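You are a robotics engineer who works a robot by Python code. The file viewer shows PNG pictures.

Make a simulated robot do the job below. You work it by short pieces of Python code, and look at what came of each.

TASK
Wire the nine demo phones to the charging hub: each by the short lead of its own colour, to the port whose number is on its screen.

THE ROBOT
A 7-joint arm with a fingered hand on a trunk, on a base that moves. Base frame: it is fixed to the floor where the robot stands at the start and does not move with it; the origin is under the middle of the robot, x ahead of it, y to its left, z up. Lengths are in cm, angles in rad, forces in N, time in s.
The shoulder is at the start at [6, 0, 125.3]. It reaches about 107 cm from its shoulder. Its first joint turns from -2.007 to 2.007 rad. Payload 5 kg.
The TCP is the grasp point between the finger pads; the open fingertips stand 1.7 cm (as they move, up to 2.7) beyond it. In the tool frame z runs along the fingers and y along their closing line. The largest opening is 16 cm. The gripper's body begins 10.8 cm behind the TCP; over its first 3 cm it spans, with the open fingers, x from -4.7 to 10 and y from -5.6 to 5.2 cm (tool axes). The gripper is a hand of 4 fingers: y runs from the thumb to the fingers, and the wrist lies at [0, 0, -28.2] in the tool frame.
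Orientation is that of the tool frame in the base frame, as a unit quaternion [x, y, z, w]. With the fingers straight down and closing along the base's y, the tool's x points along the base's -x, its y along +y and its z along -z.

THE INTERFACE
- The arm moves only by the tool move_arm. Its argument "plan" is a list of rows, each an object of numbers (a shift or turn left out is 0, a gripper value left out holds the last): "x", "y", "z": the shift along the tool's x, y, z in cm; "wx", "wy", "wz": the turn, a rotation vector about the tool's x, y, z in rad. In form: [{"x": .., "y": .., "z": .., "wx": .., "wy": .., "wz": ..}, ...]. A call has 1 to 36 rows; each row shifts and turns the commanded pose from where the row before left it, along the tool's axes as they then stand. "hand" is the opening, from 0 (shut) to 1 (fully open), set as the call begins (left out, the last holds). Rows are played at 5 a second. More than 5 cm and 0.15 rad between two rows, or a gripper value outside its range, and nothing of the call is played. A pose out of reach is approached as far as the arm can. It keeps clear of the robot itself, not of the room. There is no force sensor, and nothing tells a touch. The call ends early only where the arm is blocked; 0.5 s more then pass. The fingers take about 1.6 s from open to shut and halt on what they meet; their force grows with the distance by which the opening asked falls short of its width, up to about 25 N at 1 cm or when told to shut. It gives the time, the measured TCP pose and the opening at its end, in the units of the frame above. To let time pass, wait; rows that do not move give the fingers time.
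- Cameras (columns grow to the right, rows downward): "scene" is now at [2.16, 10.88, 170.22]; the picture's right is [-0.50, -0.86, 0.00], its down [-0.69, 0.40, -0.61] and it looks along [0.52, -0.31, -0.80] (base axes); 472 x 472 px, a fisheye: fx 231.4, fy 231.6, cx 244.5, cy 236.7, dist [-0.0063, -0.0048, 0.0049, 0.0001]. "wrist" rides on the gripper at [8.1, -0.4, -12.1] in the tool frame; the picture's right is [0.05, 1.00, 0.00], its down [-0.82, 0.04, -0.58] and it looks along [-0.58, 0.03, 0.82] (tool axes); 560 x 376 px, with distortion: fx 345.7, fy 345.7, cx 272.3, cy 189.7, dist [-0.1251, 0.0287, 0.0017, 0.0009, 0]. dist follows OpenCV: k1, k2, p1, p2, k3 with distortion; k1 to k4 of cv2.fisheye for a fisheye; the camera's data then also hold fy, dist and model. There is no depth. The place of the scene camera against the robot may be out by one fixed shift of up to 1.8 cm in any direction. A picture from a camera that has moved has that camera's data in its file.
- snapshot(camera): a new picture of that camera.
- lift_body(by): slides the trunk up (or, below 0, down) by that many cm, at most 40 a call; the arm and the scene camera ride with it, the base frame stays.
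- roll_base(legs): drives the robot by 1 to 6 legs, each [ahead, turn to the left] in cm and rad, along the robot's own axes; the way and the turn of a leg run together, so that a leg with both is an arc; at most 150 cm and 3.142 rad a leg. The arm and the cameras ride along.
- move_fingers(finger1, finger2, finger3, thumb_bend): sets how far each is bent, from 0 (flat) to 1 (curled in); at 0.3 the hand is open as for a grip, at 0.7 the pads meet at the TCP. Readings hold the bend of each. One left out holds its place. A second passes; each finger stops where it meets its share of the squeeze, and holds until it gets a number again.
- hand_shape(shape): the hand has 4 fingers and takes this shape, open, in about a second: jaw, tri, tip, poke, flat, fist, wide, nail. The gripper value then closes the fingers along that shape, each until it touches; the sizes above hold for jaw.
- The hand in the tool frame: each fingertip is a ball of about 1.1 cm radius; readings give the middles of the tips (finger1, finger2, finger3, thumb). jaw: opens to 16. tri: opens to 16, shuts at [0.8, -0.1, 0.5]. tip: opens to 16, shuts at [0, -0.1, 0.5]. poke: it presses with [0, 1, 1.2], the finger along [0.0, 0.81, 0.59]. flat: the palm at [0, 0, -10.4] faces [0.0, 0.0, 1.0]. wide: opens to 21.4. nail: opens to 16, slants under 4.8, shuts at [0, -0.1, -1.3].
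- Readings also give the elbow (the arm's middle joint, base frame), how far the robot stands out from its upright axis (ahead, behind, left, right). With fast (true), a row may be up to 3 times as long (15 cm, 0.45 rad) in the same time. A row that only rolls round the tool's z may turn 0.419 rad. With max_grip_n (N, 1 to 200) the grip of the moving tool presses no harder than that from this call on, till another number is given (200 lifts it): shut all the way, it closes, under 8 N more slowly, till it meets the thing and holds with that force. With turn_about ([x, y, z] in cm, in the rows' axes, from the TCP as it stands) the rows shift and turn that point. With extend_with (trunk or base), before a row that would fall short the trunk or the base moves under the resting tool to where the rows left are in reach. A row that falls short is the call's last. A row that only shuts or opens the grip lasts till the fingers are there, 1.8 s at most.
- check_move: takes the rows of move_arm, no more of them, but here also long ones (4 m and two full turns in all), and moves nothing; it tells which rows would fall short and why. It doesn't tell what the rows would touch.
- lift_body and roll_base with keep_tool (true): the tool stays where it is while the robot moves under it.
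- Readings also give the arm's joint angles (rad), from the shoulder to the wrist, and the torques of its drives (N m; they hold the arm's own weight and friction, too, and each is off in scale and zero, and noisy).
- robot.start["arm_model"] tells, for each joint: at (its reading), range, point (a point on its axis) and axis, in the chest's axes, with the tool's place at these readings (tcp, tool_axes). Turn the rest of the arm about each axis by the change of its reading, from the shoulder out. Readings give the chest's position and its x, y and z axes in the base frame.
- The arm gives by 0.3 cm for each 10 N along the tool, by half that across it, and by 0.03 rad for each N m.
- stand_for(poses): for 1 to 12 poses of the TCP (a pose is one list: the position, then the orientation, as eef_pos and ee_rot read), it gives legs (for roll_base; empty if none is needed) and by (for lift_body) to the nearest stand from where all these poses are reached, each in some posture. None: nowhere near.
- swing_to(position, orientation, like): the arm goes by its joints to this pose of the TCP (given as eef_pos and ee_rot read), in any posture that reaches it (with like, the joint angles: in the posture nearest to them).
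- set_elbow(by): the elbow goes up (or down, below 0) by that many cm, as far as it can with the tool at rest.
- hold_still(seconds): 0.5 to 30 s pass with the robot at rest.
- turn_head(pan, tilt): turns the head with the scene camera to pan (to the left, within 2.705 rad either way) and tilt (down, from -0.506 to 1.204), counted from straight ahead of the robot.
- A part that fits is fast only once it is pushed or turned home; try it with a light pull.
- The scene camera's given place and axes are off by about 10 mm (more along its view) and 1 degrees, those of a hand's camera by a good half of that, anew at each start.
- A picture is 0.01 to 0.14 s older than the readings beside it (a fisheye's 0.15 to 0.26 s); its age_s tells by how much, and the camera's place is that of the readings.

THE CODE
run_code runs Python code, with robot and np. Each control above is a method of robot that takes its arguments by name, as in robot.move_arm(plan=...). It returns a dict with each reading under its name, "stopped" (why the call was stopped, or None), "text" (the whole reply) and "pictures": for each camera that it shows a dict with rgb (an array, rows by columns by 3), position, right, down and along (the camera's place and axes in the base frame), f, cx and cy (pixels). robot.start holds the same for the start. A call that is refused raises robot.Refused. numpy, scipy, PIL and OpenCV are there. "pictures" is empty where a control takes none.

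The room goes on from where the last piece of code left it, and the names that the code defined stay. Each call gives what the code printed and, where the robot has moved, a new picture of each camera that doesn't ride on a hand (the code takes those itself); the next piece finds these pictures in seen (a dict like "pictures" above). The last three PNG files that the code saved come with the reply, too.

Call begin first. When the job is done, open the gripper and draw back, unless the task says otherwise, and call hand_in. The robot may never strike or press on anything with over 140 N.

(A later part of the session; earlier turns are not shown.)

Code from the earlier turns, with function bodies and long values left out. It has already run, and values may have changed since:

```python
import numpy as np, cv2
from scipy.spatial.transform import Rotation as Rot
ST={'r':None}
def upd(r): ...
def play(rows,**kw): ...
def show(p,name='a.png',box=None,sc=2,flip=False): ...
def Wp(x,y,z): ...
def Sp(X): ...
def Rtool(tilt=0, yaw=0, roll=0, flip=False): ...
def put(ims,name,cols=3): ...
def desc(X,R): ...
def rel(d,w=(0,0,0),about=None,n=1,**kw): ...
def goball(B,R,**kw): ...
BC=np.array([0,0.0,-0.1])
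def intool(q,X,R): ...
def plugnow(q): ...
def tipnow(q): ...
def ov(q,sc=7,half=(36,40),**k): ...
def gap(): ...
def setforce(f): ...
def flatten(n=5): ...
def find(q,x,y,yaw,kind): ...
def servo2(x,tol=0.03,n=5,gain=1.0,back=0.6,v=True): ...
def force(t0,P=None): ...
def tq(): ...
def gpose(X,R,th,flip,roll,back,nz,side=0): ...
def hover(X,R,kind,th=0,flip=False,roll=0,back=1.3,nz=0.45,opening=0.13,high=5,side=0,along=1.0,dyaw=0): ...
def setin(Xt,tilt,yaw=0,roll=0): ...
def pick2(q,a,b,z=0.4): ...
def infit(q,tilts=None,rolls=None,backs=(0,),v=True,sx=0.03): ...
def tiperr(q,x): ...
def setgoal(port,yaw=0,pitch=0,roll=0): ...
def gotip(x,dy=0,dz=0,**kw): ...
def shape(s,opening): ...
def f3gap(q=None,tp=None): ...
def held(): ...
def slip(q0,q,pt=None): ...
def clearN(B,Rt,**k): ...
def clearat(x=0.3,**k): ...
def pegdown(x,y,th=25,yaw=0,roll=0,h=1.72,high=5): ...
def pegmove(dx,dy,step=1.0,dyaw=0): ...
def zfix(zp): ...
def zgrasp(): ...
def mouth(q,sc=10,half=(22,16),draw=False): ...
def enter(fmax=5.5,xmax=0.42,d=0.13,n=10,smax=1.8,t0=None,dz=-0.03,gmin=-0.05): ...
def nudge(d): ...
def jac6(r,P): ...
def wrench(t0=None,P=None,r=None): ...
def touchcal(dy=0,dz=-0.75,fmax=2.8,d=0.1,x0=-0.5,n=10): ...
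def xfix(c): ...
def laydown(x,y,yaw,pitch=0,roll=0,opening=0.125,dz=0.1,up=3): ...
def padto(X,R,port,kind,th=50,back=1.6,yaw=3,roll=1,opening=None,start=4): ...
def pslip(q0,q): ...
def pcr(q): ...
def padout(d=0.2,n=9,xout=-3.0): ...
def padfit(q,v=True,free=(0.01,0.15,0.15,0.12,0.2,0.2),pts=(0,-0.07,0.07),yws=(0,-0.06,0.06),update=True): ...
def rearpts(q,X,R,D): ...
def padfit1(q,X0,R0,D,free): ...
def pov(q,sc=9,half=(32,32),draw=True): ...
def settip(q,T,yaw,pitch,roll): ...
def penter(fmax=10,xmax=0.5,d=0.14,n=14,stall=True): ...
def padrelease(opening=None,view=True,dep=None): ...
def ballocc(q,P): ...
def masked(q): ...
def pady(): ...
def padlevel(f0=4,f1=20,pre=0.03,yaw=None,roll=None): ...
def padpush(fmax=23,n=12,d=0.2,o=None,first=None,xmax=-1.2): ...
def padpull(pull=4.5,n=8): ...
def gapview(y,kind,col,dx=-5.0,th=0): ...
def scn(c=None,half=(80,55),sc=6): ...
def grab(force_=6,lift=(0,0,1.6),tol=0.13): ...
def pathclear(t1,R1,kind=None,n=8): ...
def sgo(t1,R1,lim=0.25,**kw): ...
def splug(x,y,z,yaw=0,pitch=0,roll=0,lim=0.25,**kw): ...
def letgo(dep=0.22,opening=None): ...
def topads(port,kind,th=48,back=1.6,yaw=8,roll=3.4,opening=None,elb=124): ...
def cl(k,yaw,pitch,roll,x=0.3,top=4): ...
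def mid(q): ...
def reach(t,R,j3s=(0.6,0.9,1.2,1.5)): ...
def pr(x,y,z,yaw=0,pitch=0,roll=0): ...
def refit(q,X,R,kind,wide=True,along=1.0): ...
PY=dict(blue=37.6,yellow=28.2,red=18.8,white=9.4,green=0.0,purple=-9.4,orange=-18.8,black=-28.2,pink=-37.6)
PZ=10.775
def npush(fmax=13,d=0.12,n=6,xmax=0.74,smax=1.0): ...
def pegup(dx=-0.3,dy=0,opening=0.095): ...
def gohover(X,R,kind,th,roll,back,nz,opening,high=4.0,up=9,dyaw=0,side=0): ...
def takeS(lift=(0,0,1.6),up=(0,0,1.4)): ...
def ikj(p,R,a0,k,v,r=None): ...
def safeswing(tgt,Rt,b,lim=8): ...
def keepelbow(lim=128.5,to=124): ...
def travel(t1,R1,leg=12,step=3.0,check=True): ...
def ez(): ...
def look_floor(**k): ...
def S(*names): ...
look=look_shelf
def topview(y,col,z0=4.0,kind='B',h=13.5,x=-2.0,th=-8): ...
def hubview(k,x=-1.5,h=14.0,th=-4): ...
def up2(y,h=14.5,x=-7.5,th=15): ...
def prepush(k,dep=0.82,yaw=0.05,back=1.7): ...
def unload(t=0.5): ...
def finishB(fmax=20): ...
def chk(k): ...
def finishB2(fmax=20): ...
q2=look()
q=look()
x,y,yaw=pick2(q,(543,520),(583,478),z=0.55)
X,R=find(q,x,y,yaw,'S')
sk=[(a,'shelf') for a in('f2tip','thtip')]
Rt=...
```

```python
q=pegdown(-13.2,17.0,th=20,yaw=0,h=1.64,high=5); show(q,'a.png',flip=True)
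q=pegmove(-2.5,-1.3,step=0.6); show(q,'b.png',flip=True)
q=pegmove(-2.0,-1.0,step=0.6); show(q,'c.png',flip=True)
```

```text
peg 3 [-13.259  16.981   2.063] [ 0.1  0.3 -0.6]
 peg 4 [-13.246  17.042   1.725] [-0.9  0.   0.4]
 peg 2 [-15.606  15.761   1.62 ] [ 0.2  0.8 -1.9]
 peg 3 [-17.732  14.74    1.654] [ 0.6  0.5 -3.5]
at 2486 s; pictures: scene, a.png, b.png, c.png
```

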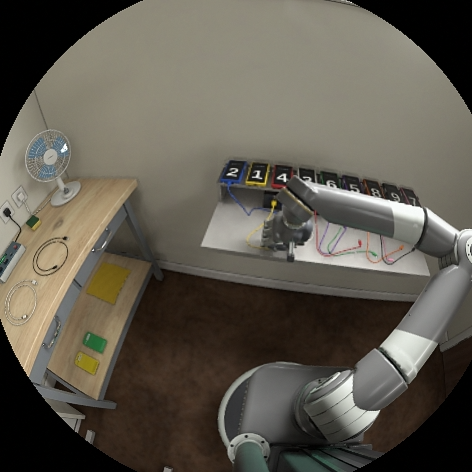

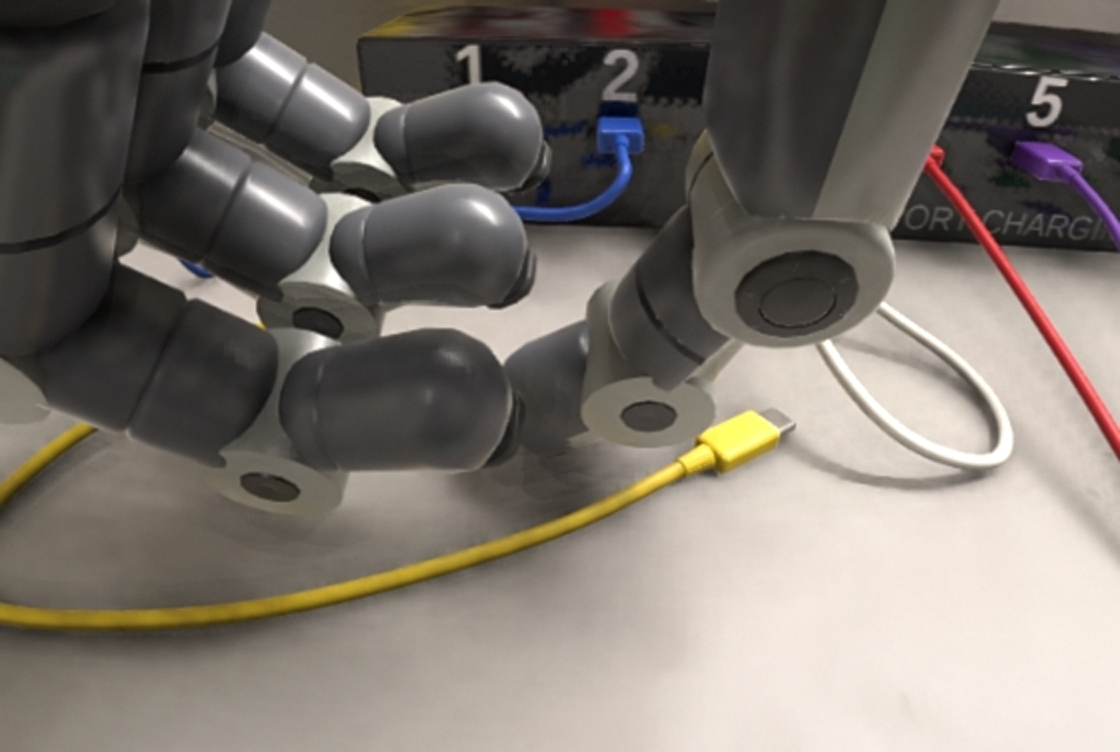

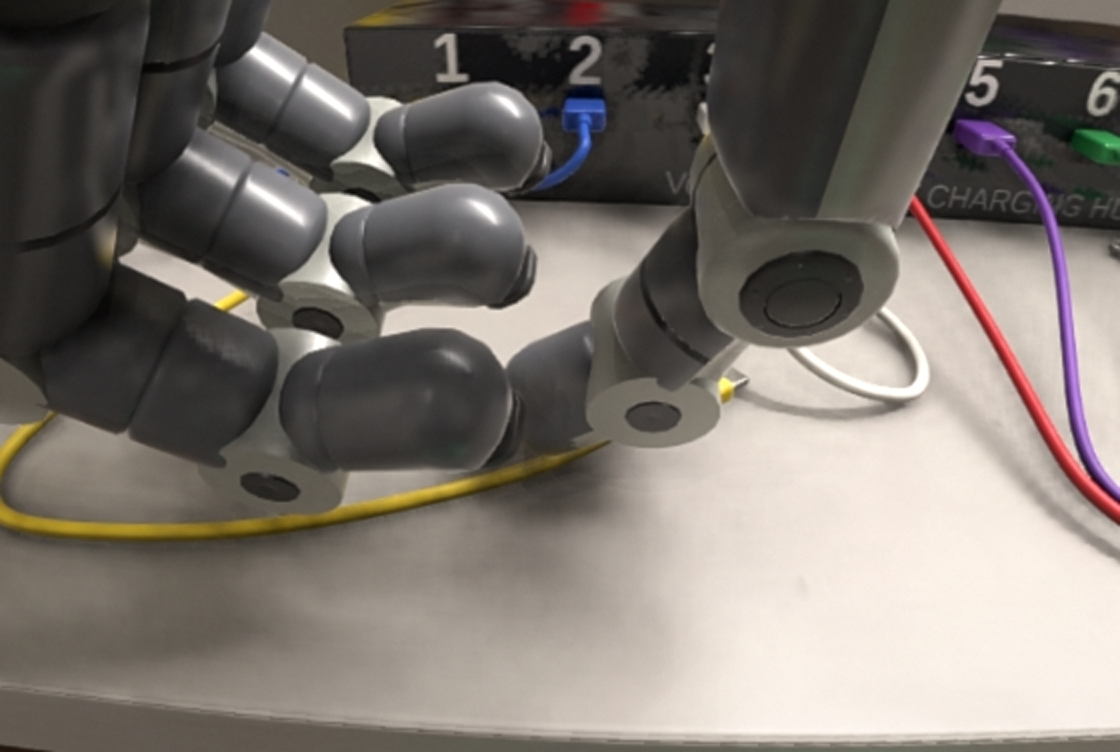

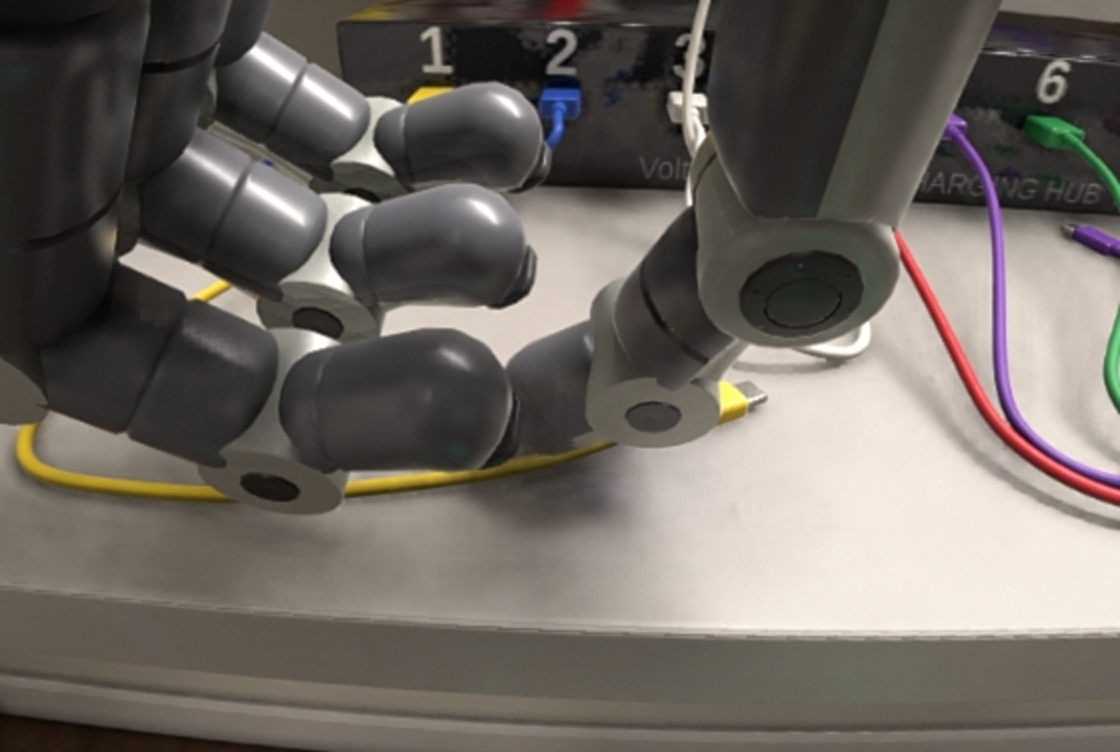

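```python
q=pegmove(-1.5,0.3,step=0.6); rel((0.5,0,0.15)); q=pegup(dx=0.5)
goball(Wp(-18,12,7),Rtool(np.radians(5),np.radians(-35),0)); q=look(); show(q,'b.png',flip=True)
```

```text
peg 2 [-19.144  15.018   1.631] [ 0.4  0.7 -6.6]
at 2495 s; pictures: scene, b.png
```

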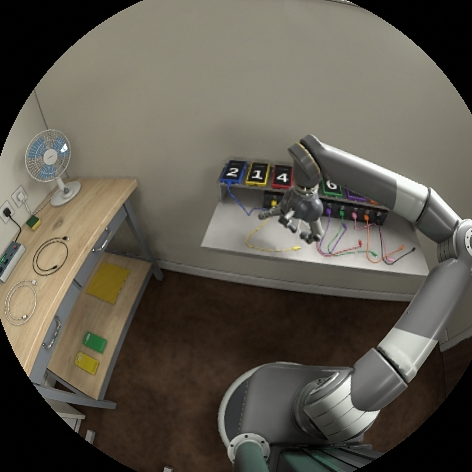

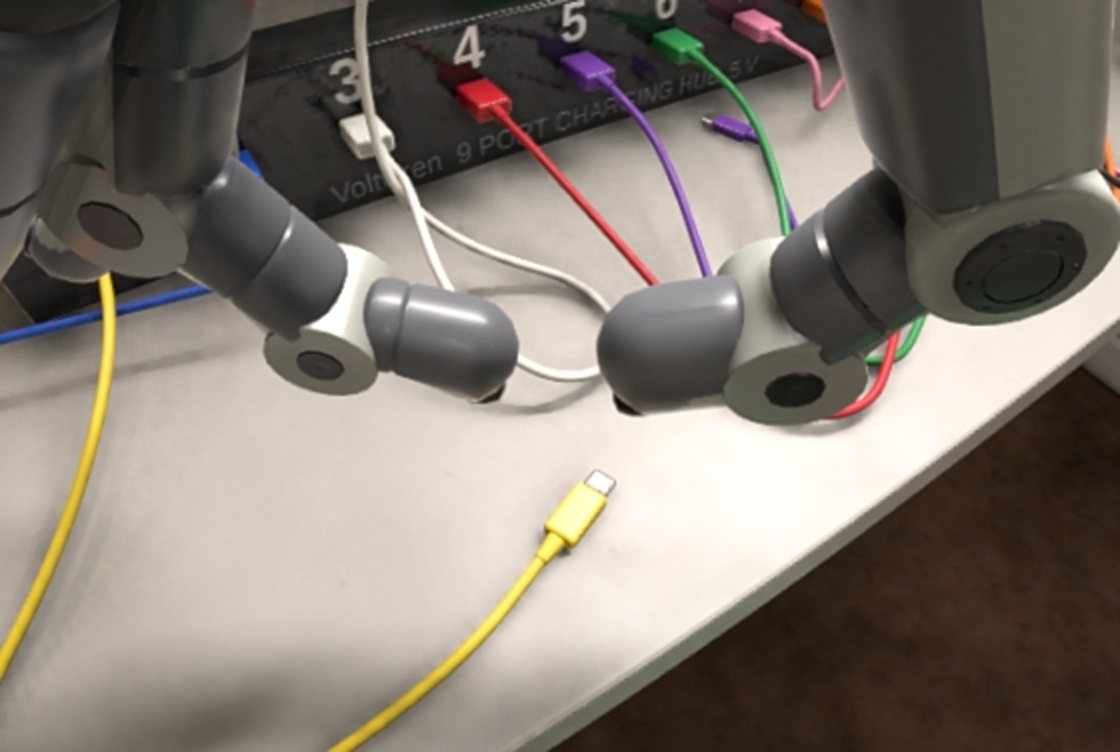

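```python
x,y,yaw=pick2(q,(560,531),(592,489),z=0.55); X,R=find(q,x,y,yaw,'S')
for dyw in (0,10,20):
    ST['G']=dict(kind='S',dyaw=dyw); B,Rt=gpose(X,R,9,False,1,1.35,0.5)
    t=B-Rt@BC; print(dyw,Sp(t+Rt@np.array([-3,12.5,-1.5])),Sp(t+Rt@np.array([3,12.5,-1.5])),[clearN(B+[0,0,h],Rt,w=1.5,top=2,skip=sk) for h in (0,2,4,9)])
```

```text
found pos [-17.443  10.457   0.31 ] yaw -63.0 pitch(down+) 9.9 roll 0.3 3.54
0 [-5.704 14.875  2.57 ] [-8.38  20.163  1.631] [[(0.53, 'f1', 'shelf'), (1.12, 'th', 'shelf')], [(1.4, 'f3', 'H2r'), (2.39, 'f3', 'H2')], [(2.24, 'f3', 'H2r'), (3.01, 'f3', 'H2')], [(4.71, 'f3', 'Pwhiter'), (4.74, 'f3', 'phones')]]
10 [-6.45  16.972  2.57 ] [-10.004  21.714   1.631] [[(0.53, 'f1', 'shelf'), (1.12, 'th', 'shelf')], [(2.24, 'f3', 'H2r'), (2.53, 'f1', 'shelf')], [(2.91, 'f3', 'H2r'), (3.68, 'f3', 'H2')], [(5.47, 'f3', 'phones'), (6.35, 'f3', 'upper')]]
20 [-7.549 18.906  2.57 ] [-11.872  22.959   1.631] [[(0.53, 'f1', 'shelf'), (1.12, 'th', 'shelf')], [(2.53, 'f1', 'shelf'), (3.12, 'th', 'shelf')], [(3.99, 'f3', 'H1r'), (4.53, 'f1', 'shelf')], [(6.56, 'f3', 'phones'), (7.41, 'f3', 'upper')]]
at 2495 s; pictures: none, as the robot has not moved
```

```python
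X,R=gohover(X,R,'S',9,1,1.35,0.48,0.095,dyaw=8)
```

```text
[[(0.51, 'f1', 'shelf'), (1.1, 'th', 'shelf')], [(2.68, 'f3', 'H2r'), (3.49, 'f3', 'H2')]]
[0.815, 0.997, 1.749, 1.869, -1.761, 1.972, -0.138]
far  pos [-17.533  10.34    0.327] yaw -66.1 pitch(down+) 7.8 roll -0.3 3.41
near pos [-17.395  10.346   0.324] yaw -65.7 pitch(down+) 3.3 roll 0.1 4.52
hover lm 0 N [-17.992  11.75    1.495] tq [-18.11, 10.58, -6.05, -0.28, -0.16, -0.17] f2 [1.68, -1.14] th [-2.06, -1.34] idle [12.5, -1.49] [11.95, -1.04] w 1.48
at 2499 s; pictures: scene, a.png, b.png
```

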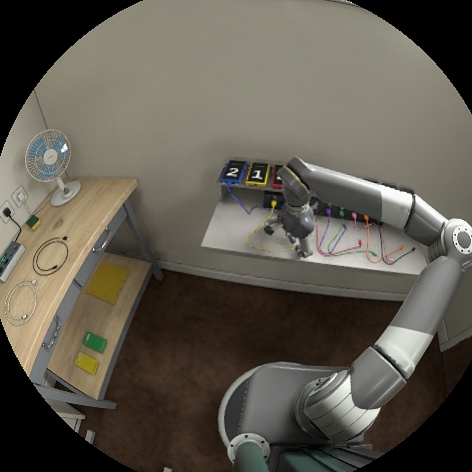

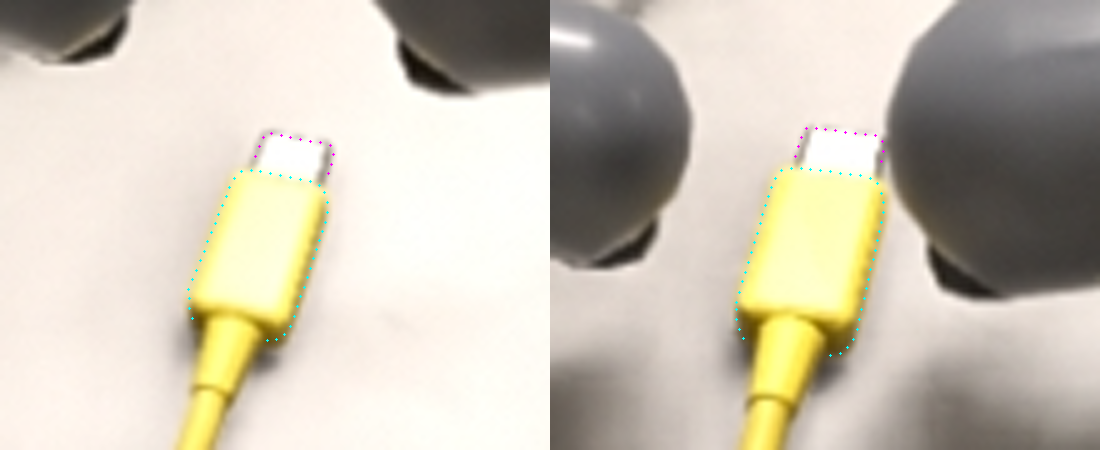

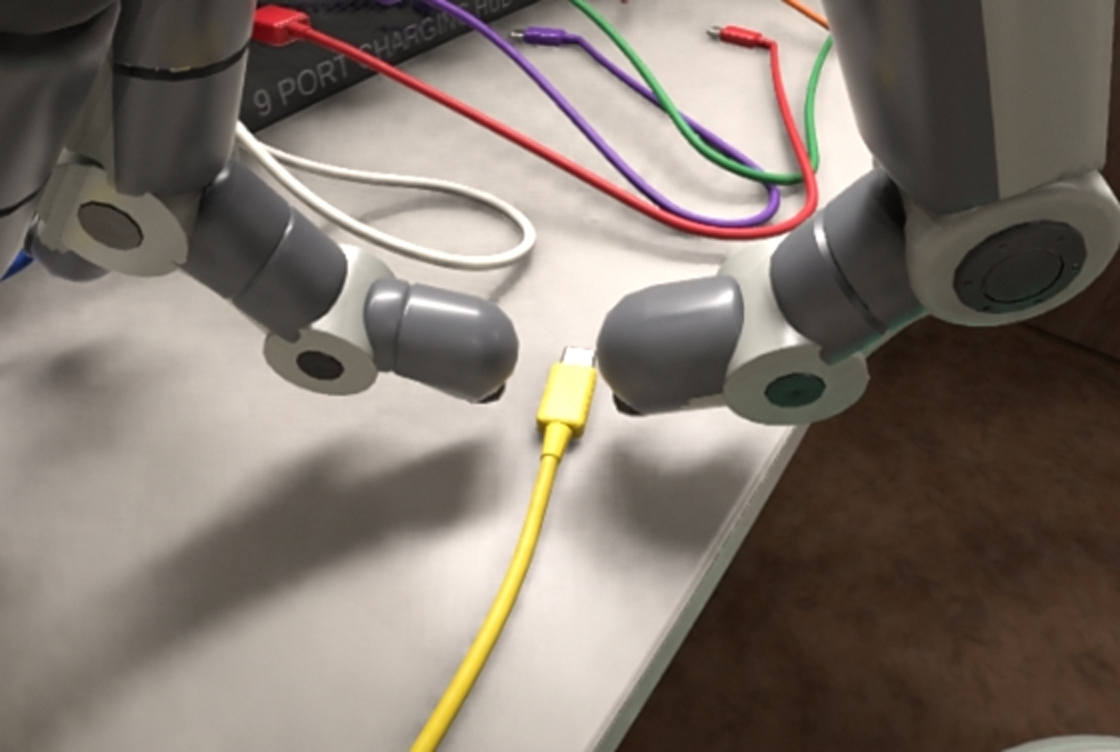

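```python
def fts(): 
    ft=ST['r']['fingertips']; return 'f2 %s th %s gap %.2f'%(ft[1][1:],ft[3][1:],gap())
def guessin(roll=0):
    G=ST['G']; Xt,Rr=intool(G['q'][0],G['X'],G['R']); ft=ST['r']['fingertips']; tilt=Rot.from_matrix(np.diag([-1.,1,-1])@Rr).as_euler('YZX',degrees=True)[0]
    setin([Xt[0],(ft[1][1]+ft[3][1])/2+0.15,Xt[2]],tilt,0,roll)
ST['G']['nz']=0.55
grab(6); rel((0,0,1.4),n=2)
if held():
    guessin(2); o=[]
    for f in (6,10,14):
        if f>6: setforce(f)
        q=look(); print(f,fts()); infit(q); o.append(ov(q,sc=7,half=(30,32),draw=False))
    o.append(ov(q,sc=7,half=(30,32))); put(o,'a.png',cols=4)
```

```text
down lm 0 N [-17.938  11.394   0.299] err(plug axes) [-0.29 -0.05  0.25] F [-0.4  0.3  1. ]
down lm 0 N [-18.119  11.67    0.53 ] err(plug axes) [-0.03  0.06  0.02] F [-1.   0.5  1.5]
width 0.0 0.0 held False
at 2503 s; pictures: scene, c.png, b.png
```

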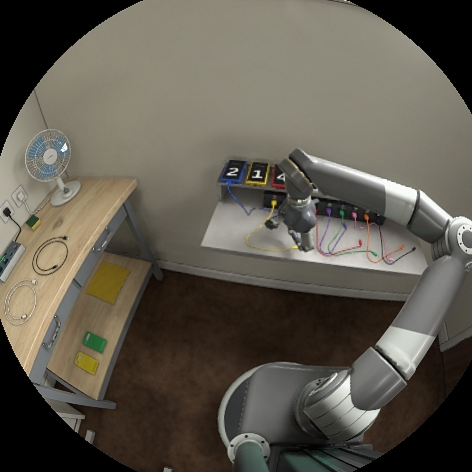

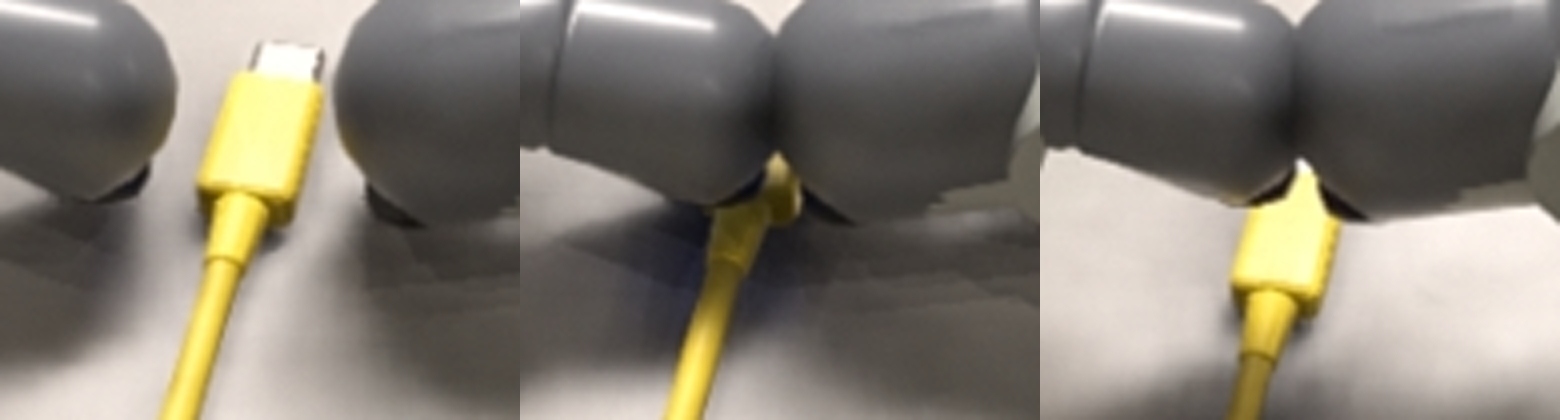

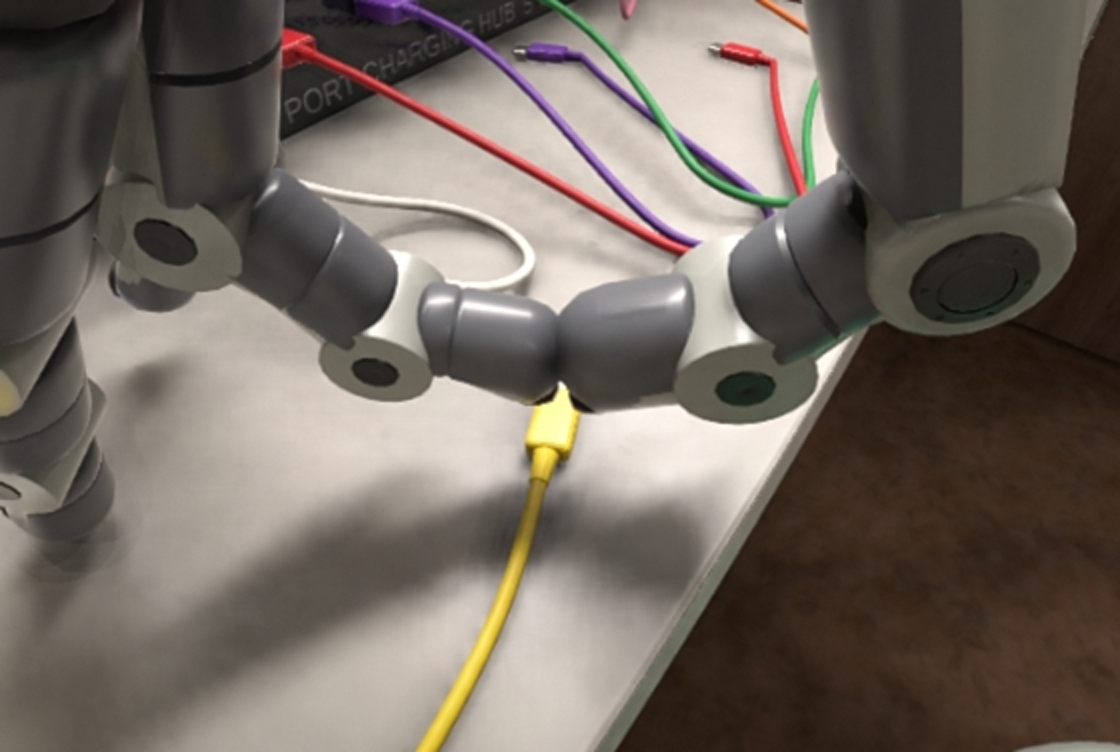

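```python
play([{}],hand=0.095,max_grip_n=200); q=look()
X,R,D,e=refit(q,X,R,'S'); print(desc(X,R),e); ST['G']['dyaw']=4
X,R=hover(X,R,'S',th=9,roll=1,back=1.35,nz=0.24,opening=0.095,high=2.5,dyaw=4)
grab(6,tol=0.15); rel((0,0,1.4),n=2)
if held():
    guessin(2); o=[]
    for f in (6,10,14):
        if f>6: setforce(f)
        q=look(); print(f,fts()); infit(q); o.append(ov(q,sc=7,half=(30,32),draw=False))
    o.append(ov(q,sc=7,half=(30,32))); put(o,'a.png',cols=4)
```

```text
pos [-17.234  10.397   0.326] yaw -65.8 pitch(down+) 6.0 roll 0.0 3.4430053819558455
far  pos [-17.21   10.342   0.331] yaw -66.0 pitch(down+) 2.6 roll -0.1 3.26
near pos [-17.209  10.373   0.33 ] yaw -66.0 pitch(down+) 3.4 roll 0.2 5.07
hover lm 0 N [-17.798  11.639   1.178] tq [-17.98, 11.08, -5.03, -0.2, -0.13, -0.11] f2 [1.77, -1.16] th [-2.01, -1.41] idle [12.3, -1.29] [12.4, -1.39] w 1.52
down lm 0 N [-17.655  11.54    0.288] err(plug axes) [ 0.   -0.05 -0.05] F [ 0.3 -0.4  0.2]
width 0.16 0.14 held True
6 f2 [1.04, -1.01] th [-1.49, -1.24] gap 0.23
  infit in tool [-1.341 -0.116  0.115] tilt 11.3 yaw -2.0 roll -0.5 3.37 reg 0.82
10 f2 [1.04, -1.01] th [-1.49, -1.24] gap 0.23
  infit in tool [-1.346 -0.108  0.135] tilt 11.8 yaw -1.9 roll 1.4 3.66 reg 0.84
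14 f2 [1.04, -1.01] th [-1.49, -1.24] gap 0.23
  infit in tool [-1.35  -0.098  0.155] tilt 12.0 yaw -1.7 roll 1.8 3.49 reg 0.83
at 2511 s; pictures: scene, c.png, b.png, a.png
```

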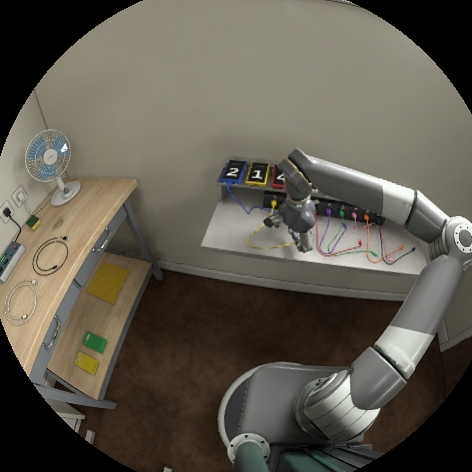

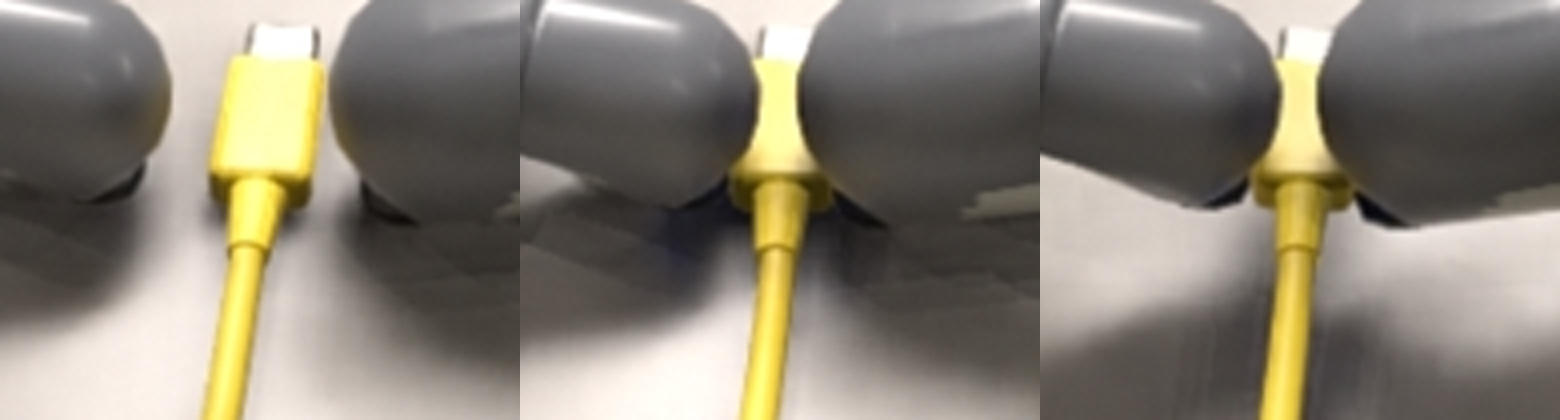

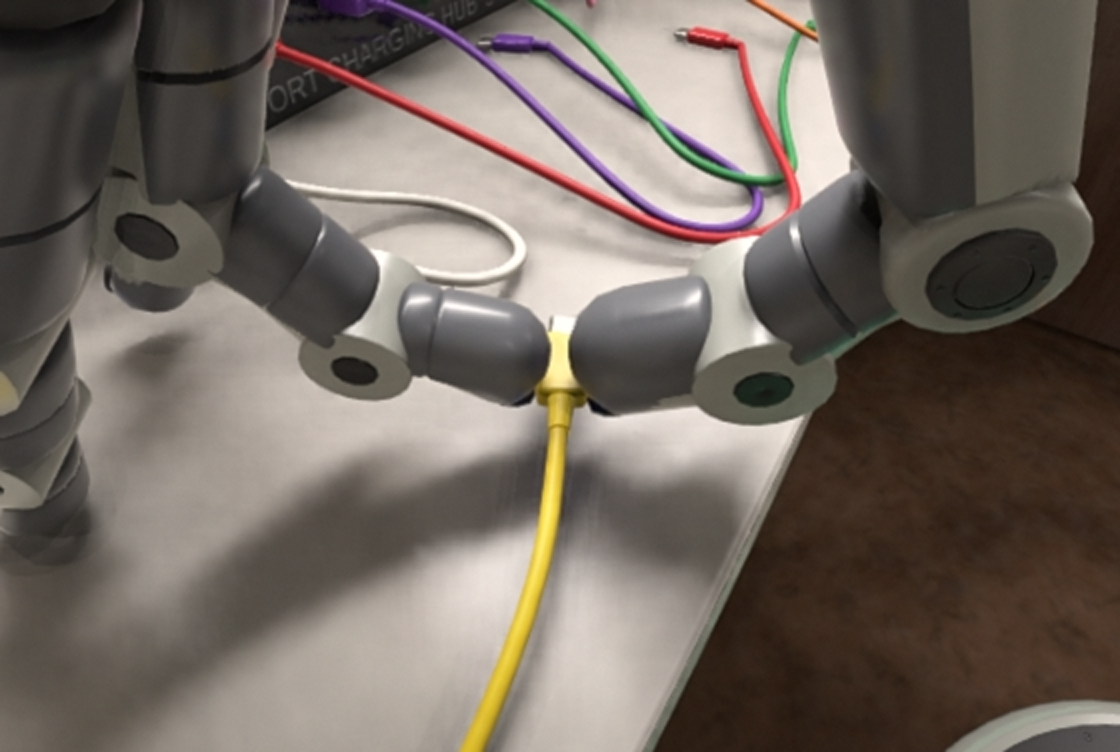

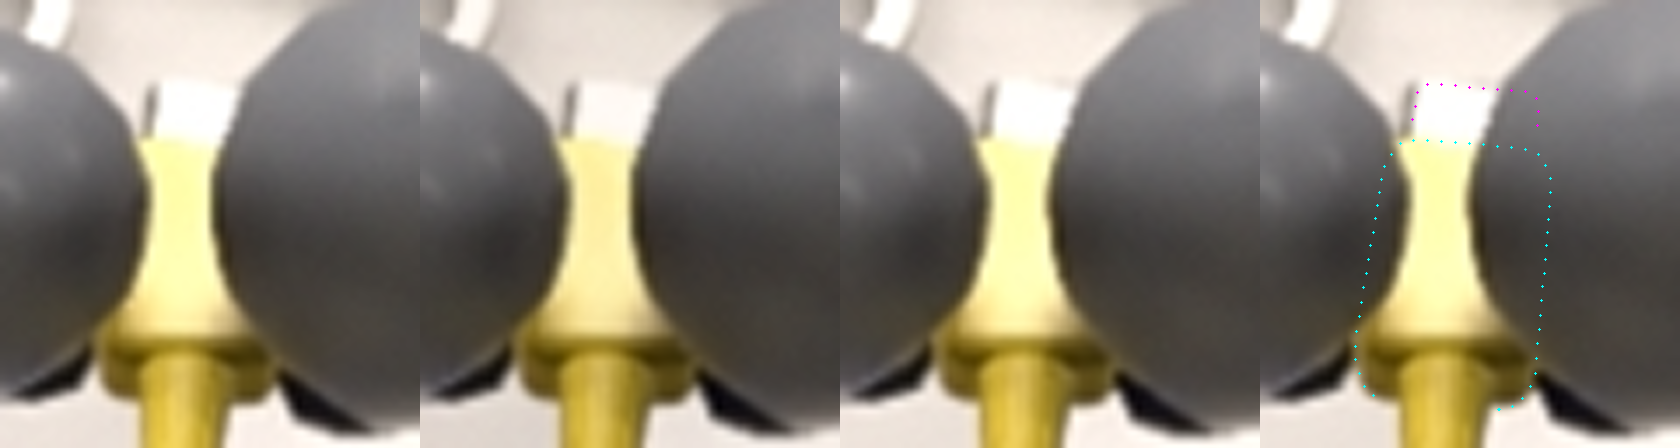

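```python
setforce(18); flatten(4); q=look(); print(fts()); infit(q)
ro=Rot.from_matrix(np.diag([-1.,1,-1])@ST['G']['Rr']).as_euler('YZX',degrees=True)[2]
splug(-16,13,8,-45,0,ro+2,step=2); travel(*pr(-11,24,13,-5,-4,ro+2),step=2.5); splug(-6,28.2,12,1,-4,ro+1,step=2)
setgoal((PY['yellow'],PZ),1,-3,ro+1); print(clearat(0.25))
gotip(-2.5,dz=0.3); q=look(); infit(q); print(q['nlm'],desc(*plugnow(q)),fts(),f3gap(q))
put([ov(q,sc=9,half=(30,36)),ov(q,sc=9,half=(30,36),draw=False)],'a.png'); show(q,'b.png',flip=True)
```

```text
f2 [1.04, -1.01] th [-1.49, -1.24] gap 0.23
  infit in tool [-1.348 -0.087  0.178] tilt 11.8 yaw -1.7 roll -3.2 3.49 reg 0.84
[(0.38, 'f3', 'phones'), (0.94, 'thtip', 'phones'), (1.13, 'th', 'phones'), (1.15, 'f2tip', 'phones'), (1.55, 'f2', 'phones')]
  infit in tool [-1.358 -0.031  0.132] tilt 9.5 yaw 0.4 roll -0.7 3.62 reg 0.9
3 pos [-3.115 28.183 11.107] yaw 3.3 pitch(down+) -5.2 roll 0.5 f2 [1.04, -1.01] th [-1.49, -1.24] gap 0.23 0.93
at 2520 s; pictures: scene, a.png, b.png
```

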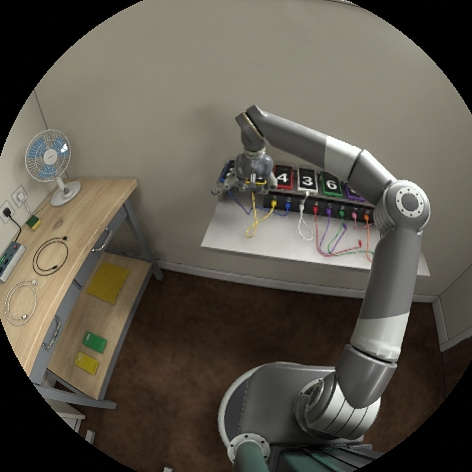

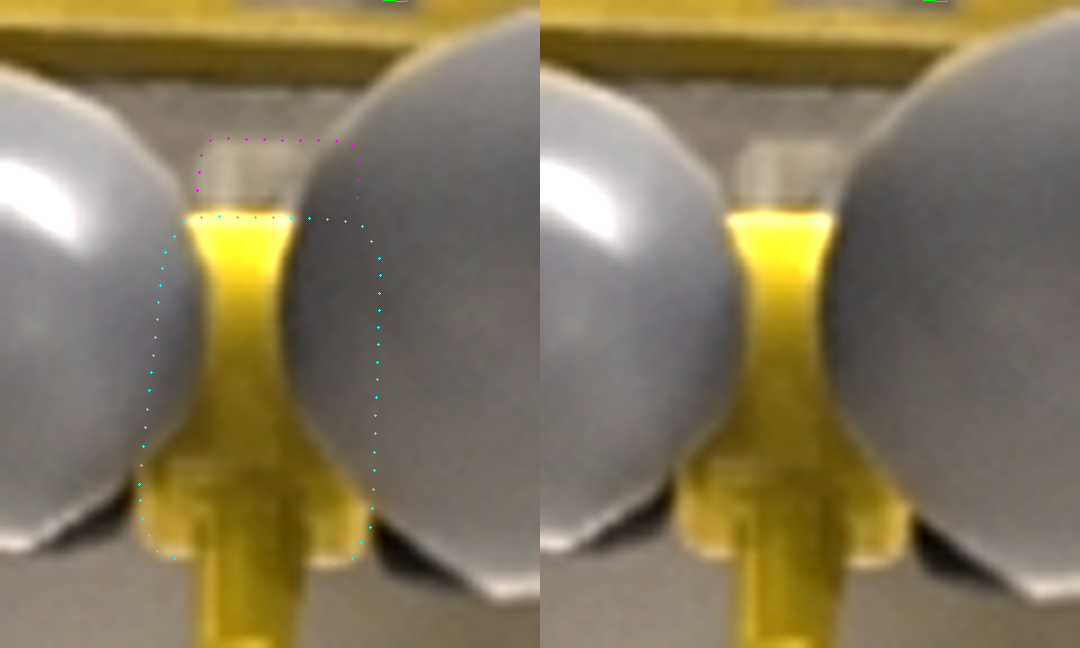

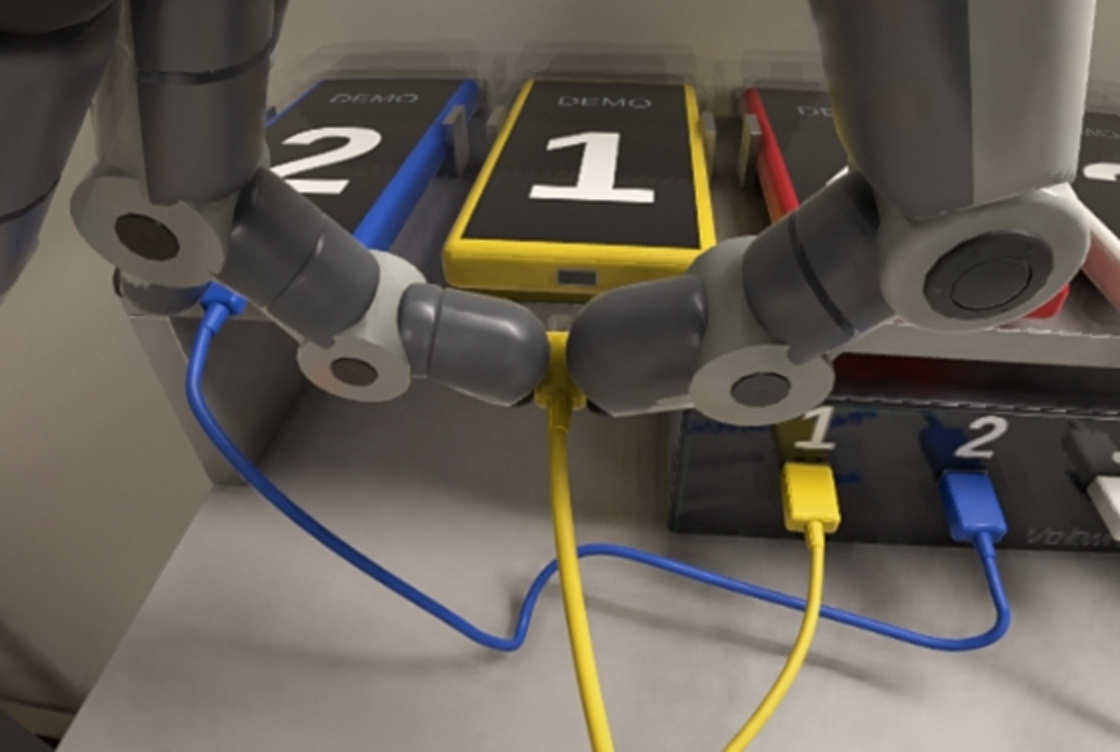

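```python
print(ST['r']['bend'],ST['r']['fingertips'],ST['r']['shape'])
flatten(3); print(ST['r']['bend'],ST['r']['fingertips']); q=look(); show(q,'b.png',flip=True); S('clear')
```

```text
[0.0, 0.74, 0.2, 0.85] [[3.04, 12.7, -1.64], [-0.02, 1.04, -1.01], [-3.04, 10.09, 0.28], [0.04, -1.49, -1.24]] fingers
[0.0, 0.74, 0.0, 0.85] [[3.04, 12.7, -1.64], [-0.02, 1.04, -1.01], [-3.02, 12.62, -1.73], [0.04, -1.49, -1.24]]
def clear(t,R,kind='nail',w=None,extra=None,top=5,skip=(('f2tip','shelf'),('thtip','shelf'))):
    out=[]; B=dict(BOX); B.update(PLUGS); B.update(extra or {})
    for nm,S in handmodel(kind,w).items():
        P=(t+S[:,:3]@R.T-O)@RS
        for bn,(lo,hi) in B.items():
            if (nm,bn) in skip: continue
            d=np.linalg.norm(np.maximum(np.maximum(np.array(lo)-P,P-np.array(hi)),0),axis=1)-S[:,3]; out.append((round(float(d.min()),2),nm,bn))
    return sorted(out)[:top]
at 2522 s; pictures: scene, b.png
```

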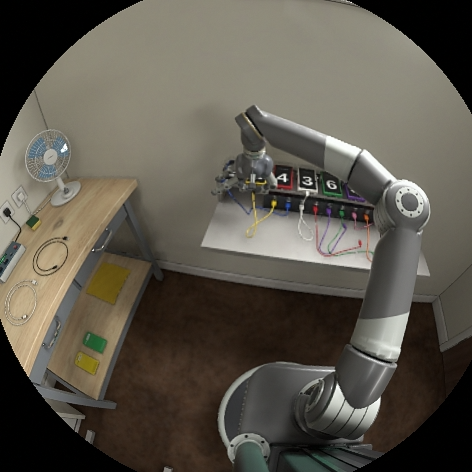

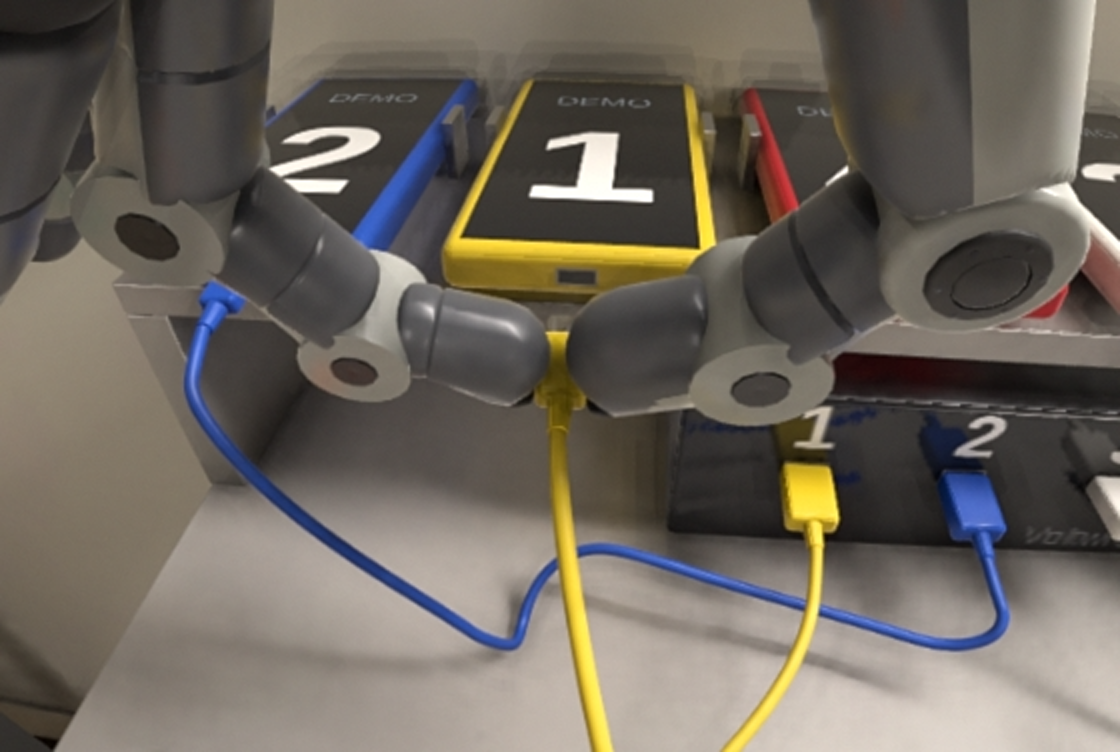

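```python
def flatten(n=5):
    for i in range(max(n,9)):
        upd(robot.move_fingers(finger1=0.0,finger3=0.0))
        if max(ST['r']['bend'][0],ST['r']['bend'][2])<0.04: return
    print('NOT FLAT',ST['r']['bend']); raise RuntimeError('idle fingers not flat')
infit(q); setgoal((PY['yellow'],PZ),1.5,-3,0.8); print(clearat(0.25))
c=touchcal(dy=-1.15,dz=0,fmax=2.2); xfix(c)
gotip(-0.9); q=servo2(-0.3,tol=.03,n=5); print(f3gap(q))
put([ov(q,sc=9,half=(30,36)),ov(q,sc=9,half=(30,36),draw=False)],'a.png'); show(q,'b.png',flip=True); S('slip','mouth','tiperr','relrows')
```

```text
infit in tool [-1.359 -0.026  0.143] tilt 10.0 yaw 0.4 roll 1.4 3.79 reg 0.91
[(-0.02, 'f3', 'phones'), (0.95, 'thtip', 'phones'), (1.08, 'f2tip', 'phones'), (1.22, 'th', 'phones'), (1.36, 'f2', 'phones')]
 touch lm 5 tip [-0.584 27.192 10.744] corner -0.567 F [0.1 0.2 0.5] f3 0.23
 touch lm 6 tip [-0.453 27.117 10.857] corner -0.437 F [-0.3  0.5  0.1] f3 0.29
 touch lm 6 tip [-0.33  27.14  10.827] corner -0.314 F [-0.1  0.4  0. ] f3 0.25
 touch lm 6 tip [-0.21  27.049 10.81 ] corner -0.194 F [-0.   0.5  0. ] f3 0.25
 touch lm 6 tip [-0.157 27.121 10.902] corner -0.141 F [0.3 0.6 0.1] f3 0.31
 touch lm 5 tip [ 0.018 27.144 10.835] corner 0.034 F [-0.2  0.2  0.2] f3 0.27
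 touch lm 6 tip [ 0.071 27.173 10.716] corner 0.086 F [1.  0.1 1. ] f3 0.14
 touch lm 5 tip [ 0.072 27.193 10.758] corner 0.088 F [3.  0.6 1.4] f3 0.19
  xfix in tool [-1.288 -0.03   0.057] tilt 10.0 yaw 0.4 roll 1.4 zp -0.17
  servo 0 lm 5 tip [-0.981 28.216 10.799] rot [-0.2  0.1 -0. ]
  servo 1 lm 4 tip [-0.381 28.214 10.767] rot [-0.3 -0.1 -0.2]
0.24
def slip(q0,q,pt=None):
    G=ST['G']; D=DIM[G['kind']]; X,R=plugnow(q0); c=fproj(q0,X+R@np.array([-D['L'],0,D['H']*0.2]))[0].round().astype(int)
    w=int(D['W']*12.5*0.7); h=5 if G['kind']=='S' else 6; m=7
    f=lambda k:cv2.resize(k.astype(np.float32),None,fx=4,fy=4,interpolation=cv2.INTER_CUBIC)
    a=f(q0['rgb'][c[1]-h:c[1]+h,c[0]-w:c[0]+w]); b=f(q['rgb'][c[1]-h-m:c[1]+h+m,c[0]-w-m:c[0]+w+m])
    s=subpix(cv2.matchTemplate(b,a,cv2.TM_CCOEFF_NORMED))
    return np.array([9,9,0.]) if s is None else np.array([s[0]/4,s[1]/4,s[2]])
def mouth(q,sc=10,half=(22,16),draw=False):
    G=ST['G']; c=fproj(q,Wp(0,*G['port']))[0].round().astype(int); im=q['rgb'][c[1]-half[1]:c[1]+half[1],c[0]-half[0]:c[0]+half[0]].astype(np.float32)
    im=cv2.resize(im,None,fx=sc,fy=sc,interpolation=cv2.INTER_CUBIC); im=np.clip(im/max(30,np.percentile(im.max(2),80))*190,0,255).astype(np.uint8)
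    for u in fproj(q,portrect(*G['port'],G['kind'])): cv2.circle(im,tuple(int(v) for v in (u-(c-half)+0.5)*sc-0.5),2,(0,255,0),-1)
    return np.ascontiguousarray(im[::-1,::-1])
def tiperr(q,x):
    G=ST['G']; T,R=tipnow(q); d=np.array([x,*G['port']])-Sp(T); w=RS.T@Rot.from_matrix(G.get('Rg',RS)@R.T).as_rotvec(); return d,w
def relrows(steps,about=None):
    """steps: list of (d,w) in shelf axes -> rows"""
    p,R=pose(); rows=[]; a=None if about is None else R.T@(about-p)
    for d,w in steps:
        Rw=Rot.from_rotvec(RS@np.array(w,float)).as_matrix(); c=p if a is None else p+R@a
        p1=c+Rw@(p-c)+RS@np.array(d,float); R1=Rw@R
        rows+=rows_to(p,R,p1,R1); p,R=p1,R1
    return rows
at 2530 s; pictures: scene, a.png, b.png
```

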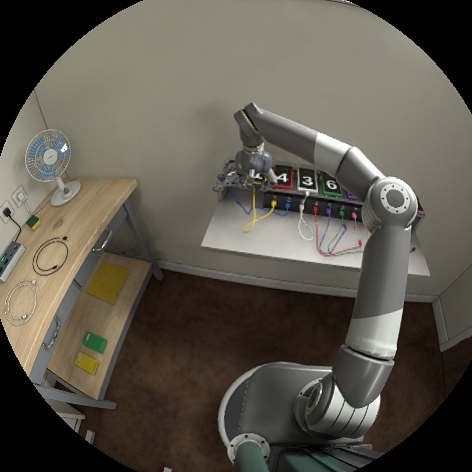

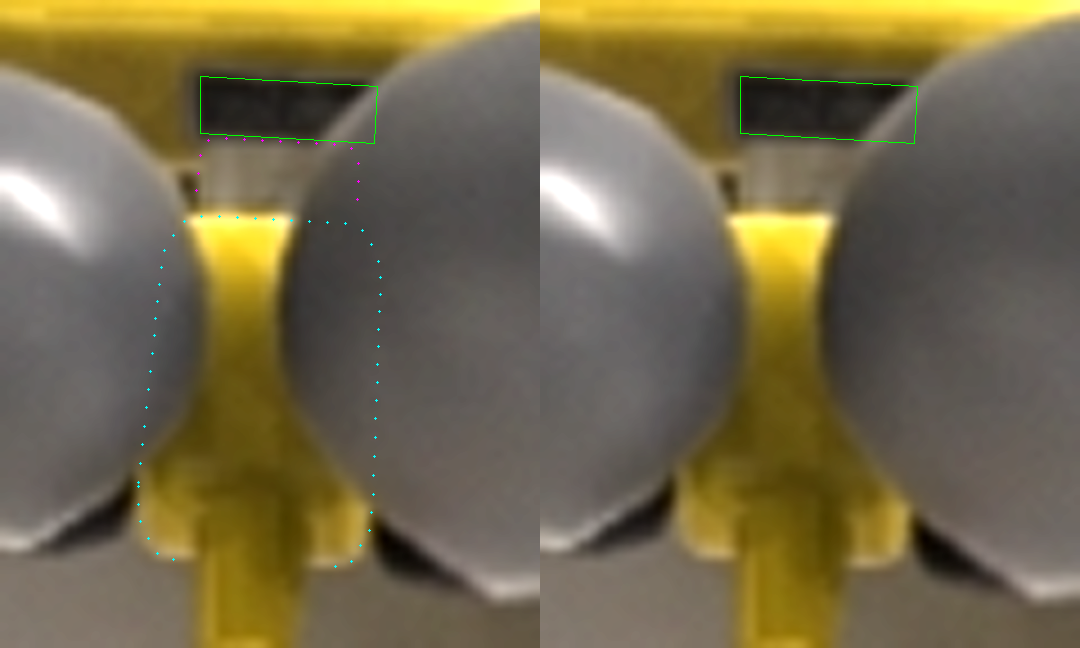

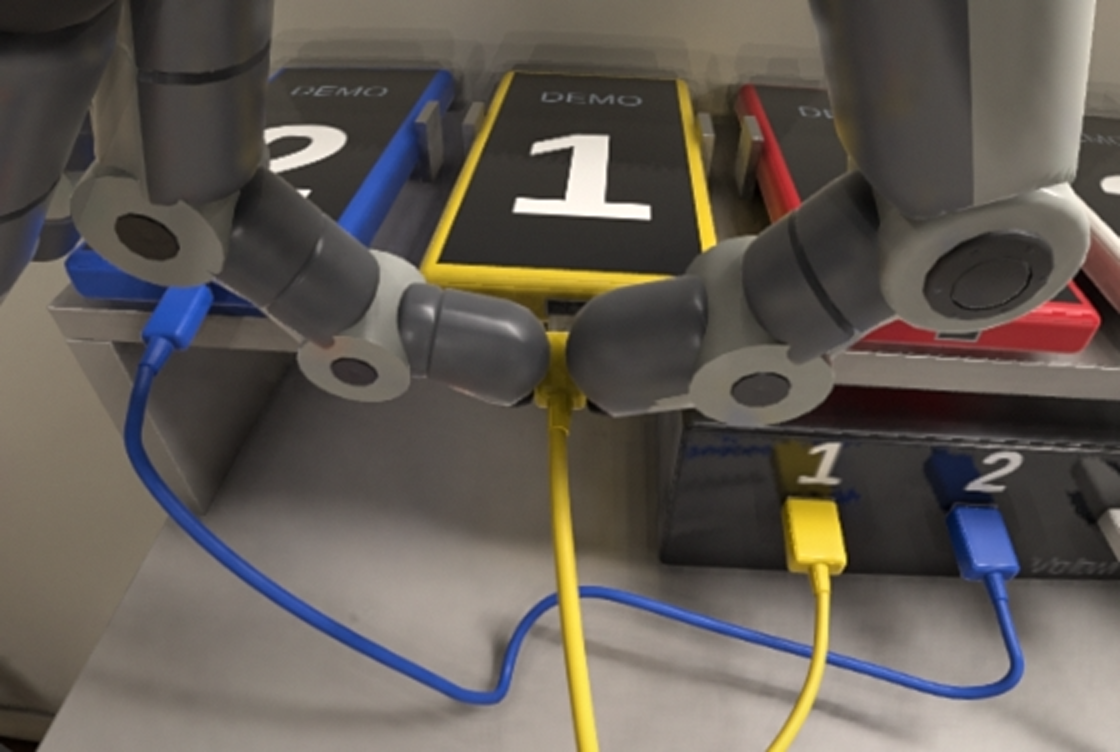

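```python
def enterS(fmax=6.0,frim=2.6,d=0.1,n=22,xin=0.07,xmax=0.6,dy=0,dz=0,smax=0.9,tries=3):
    G=ST['G']; q0=q=ST['q']; ST['t0']=t0=tq(); o=[]; g0=gap(); st=0; res='n'
    for i in range(n):
        e=tiperr(q,0)[0][1:]+[dy,dz]; x=Sp(tipnow(q)[0])[0]; e=np.clip(e*0.55,-0.05,0.05)*(abs(e)>0.025)*(x<0.03)
        rel((d if x>-0.28 else 0.15,e[0],e[1])); q=look(); F=force(t0); s=slip(q0,q); T=Sp(tipnow(q)[0]); g=f3gap(q); print(' enter lm',q['nlm'],'tip',T,'F',F.round(1),'slip',s.round(1),'f3',g,'gap',gap()); o.append(mouth(q))
        if gap()<g0-0.1 or (abs(s[1])>smax and s[2]>0.8): res='slip'; break
        if T[0]<xin and F[0]>frim:
            st+=1
            if st>=tries: res='rim'; rel((-0.3,0,0)); break
            e=tiperr(q,0)[0][1:]+[dy,dz]; rel((-0.35,e[0],e[1])); q=look(); print('  re-aim',Sp(tipnow(q)[0]))
        elif T[0]>=xin and (F[0]>fmax or T[0]>xmax): res='in'; break
    put(o[-8:],'a.png',cols=4); show(q,'b.png',flip=True); print(res); return res
r_=enterS()
```

```text
enter lm 7 tip [-0.178 28.212 10.803] F [ 0.1  0.3 -0.5] slip [0.1 0.  1. ] f3 0.27 gap 0.23
 enter lm 6 tip [-0.061 28.103 10.791] F [0.1 0.5 0.1] slip [0.1 0.  1. ] f3 0.27 gap 0.23
 enter lm 6 tip [-0.002 28.233 10.785] F [1.5 0.7 0. ] slip [-0.1 -0.   1. ] f3 0.25 gap 0.23
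 enter lm 6 tip [ 0.032 28.251 10.788] F [ 1.9  1.  -0. ] slip [-0. -0.  1.] f3 0.26 gap 0.23
 enter lm 6 tip [ 0.042 28.247 10.788] F [ 2.8 -0.2 -0. ] slip [ 0. -0.  1.] f3 0.26 gap 0.23
  re-aim [-0.156 28.203 10.795]
 enter lm 6 tip [-0.069 28.232 10.789] F [0.2 0.4 0.2] slip [ 0. -0.  1.] f3 0.26 gap 0.23
 enter lm 6 tip [-0.005 28.26  10.799] F [1.2 0.8 1.8] slip [-0. -0.  1.] f3 0.26 gap 0.23
 enter lm 6 tip [ 0.024 28.249 10.8  ] F [ 2.4 -0.3  0.9] slip [ 0.1 -0.   1. ] f3 0.27 gap 0.23
 enter lm 7 tip [ 0.057 28.255 10.806] F [5.2 1.  0.4] slip [ 0.  -0.1  1. ] f3 0.26 gap 0.23
  re-aim [-0.001 28.112 10.785]
 enter lm 7 tip [-0.011 28.065 10.795] F [ 3.1  0.8 -0.5] slip [ 0.3 -0.1  1. ] f3 0.24 gap 0.23
rim
at 2537 s; pictures: scene, a.png, b.png
```

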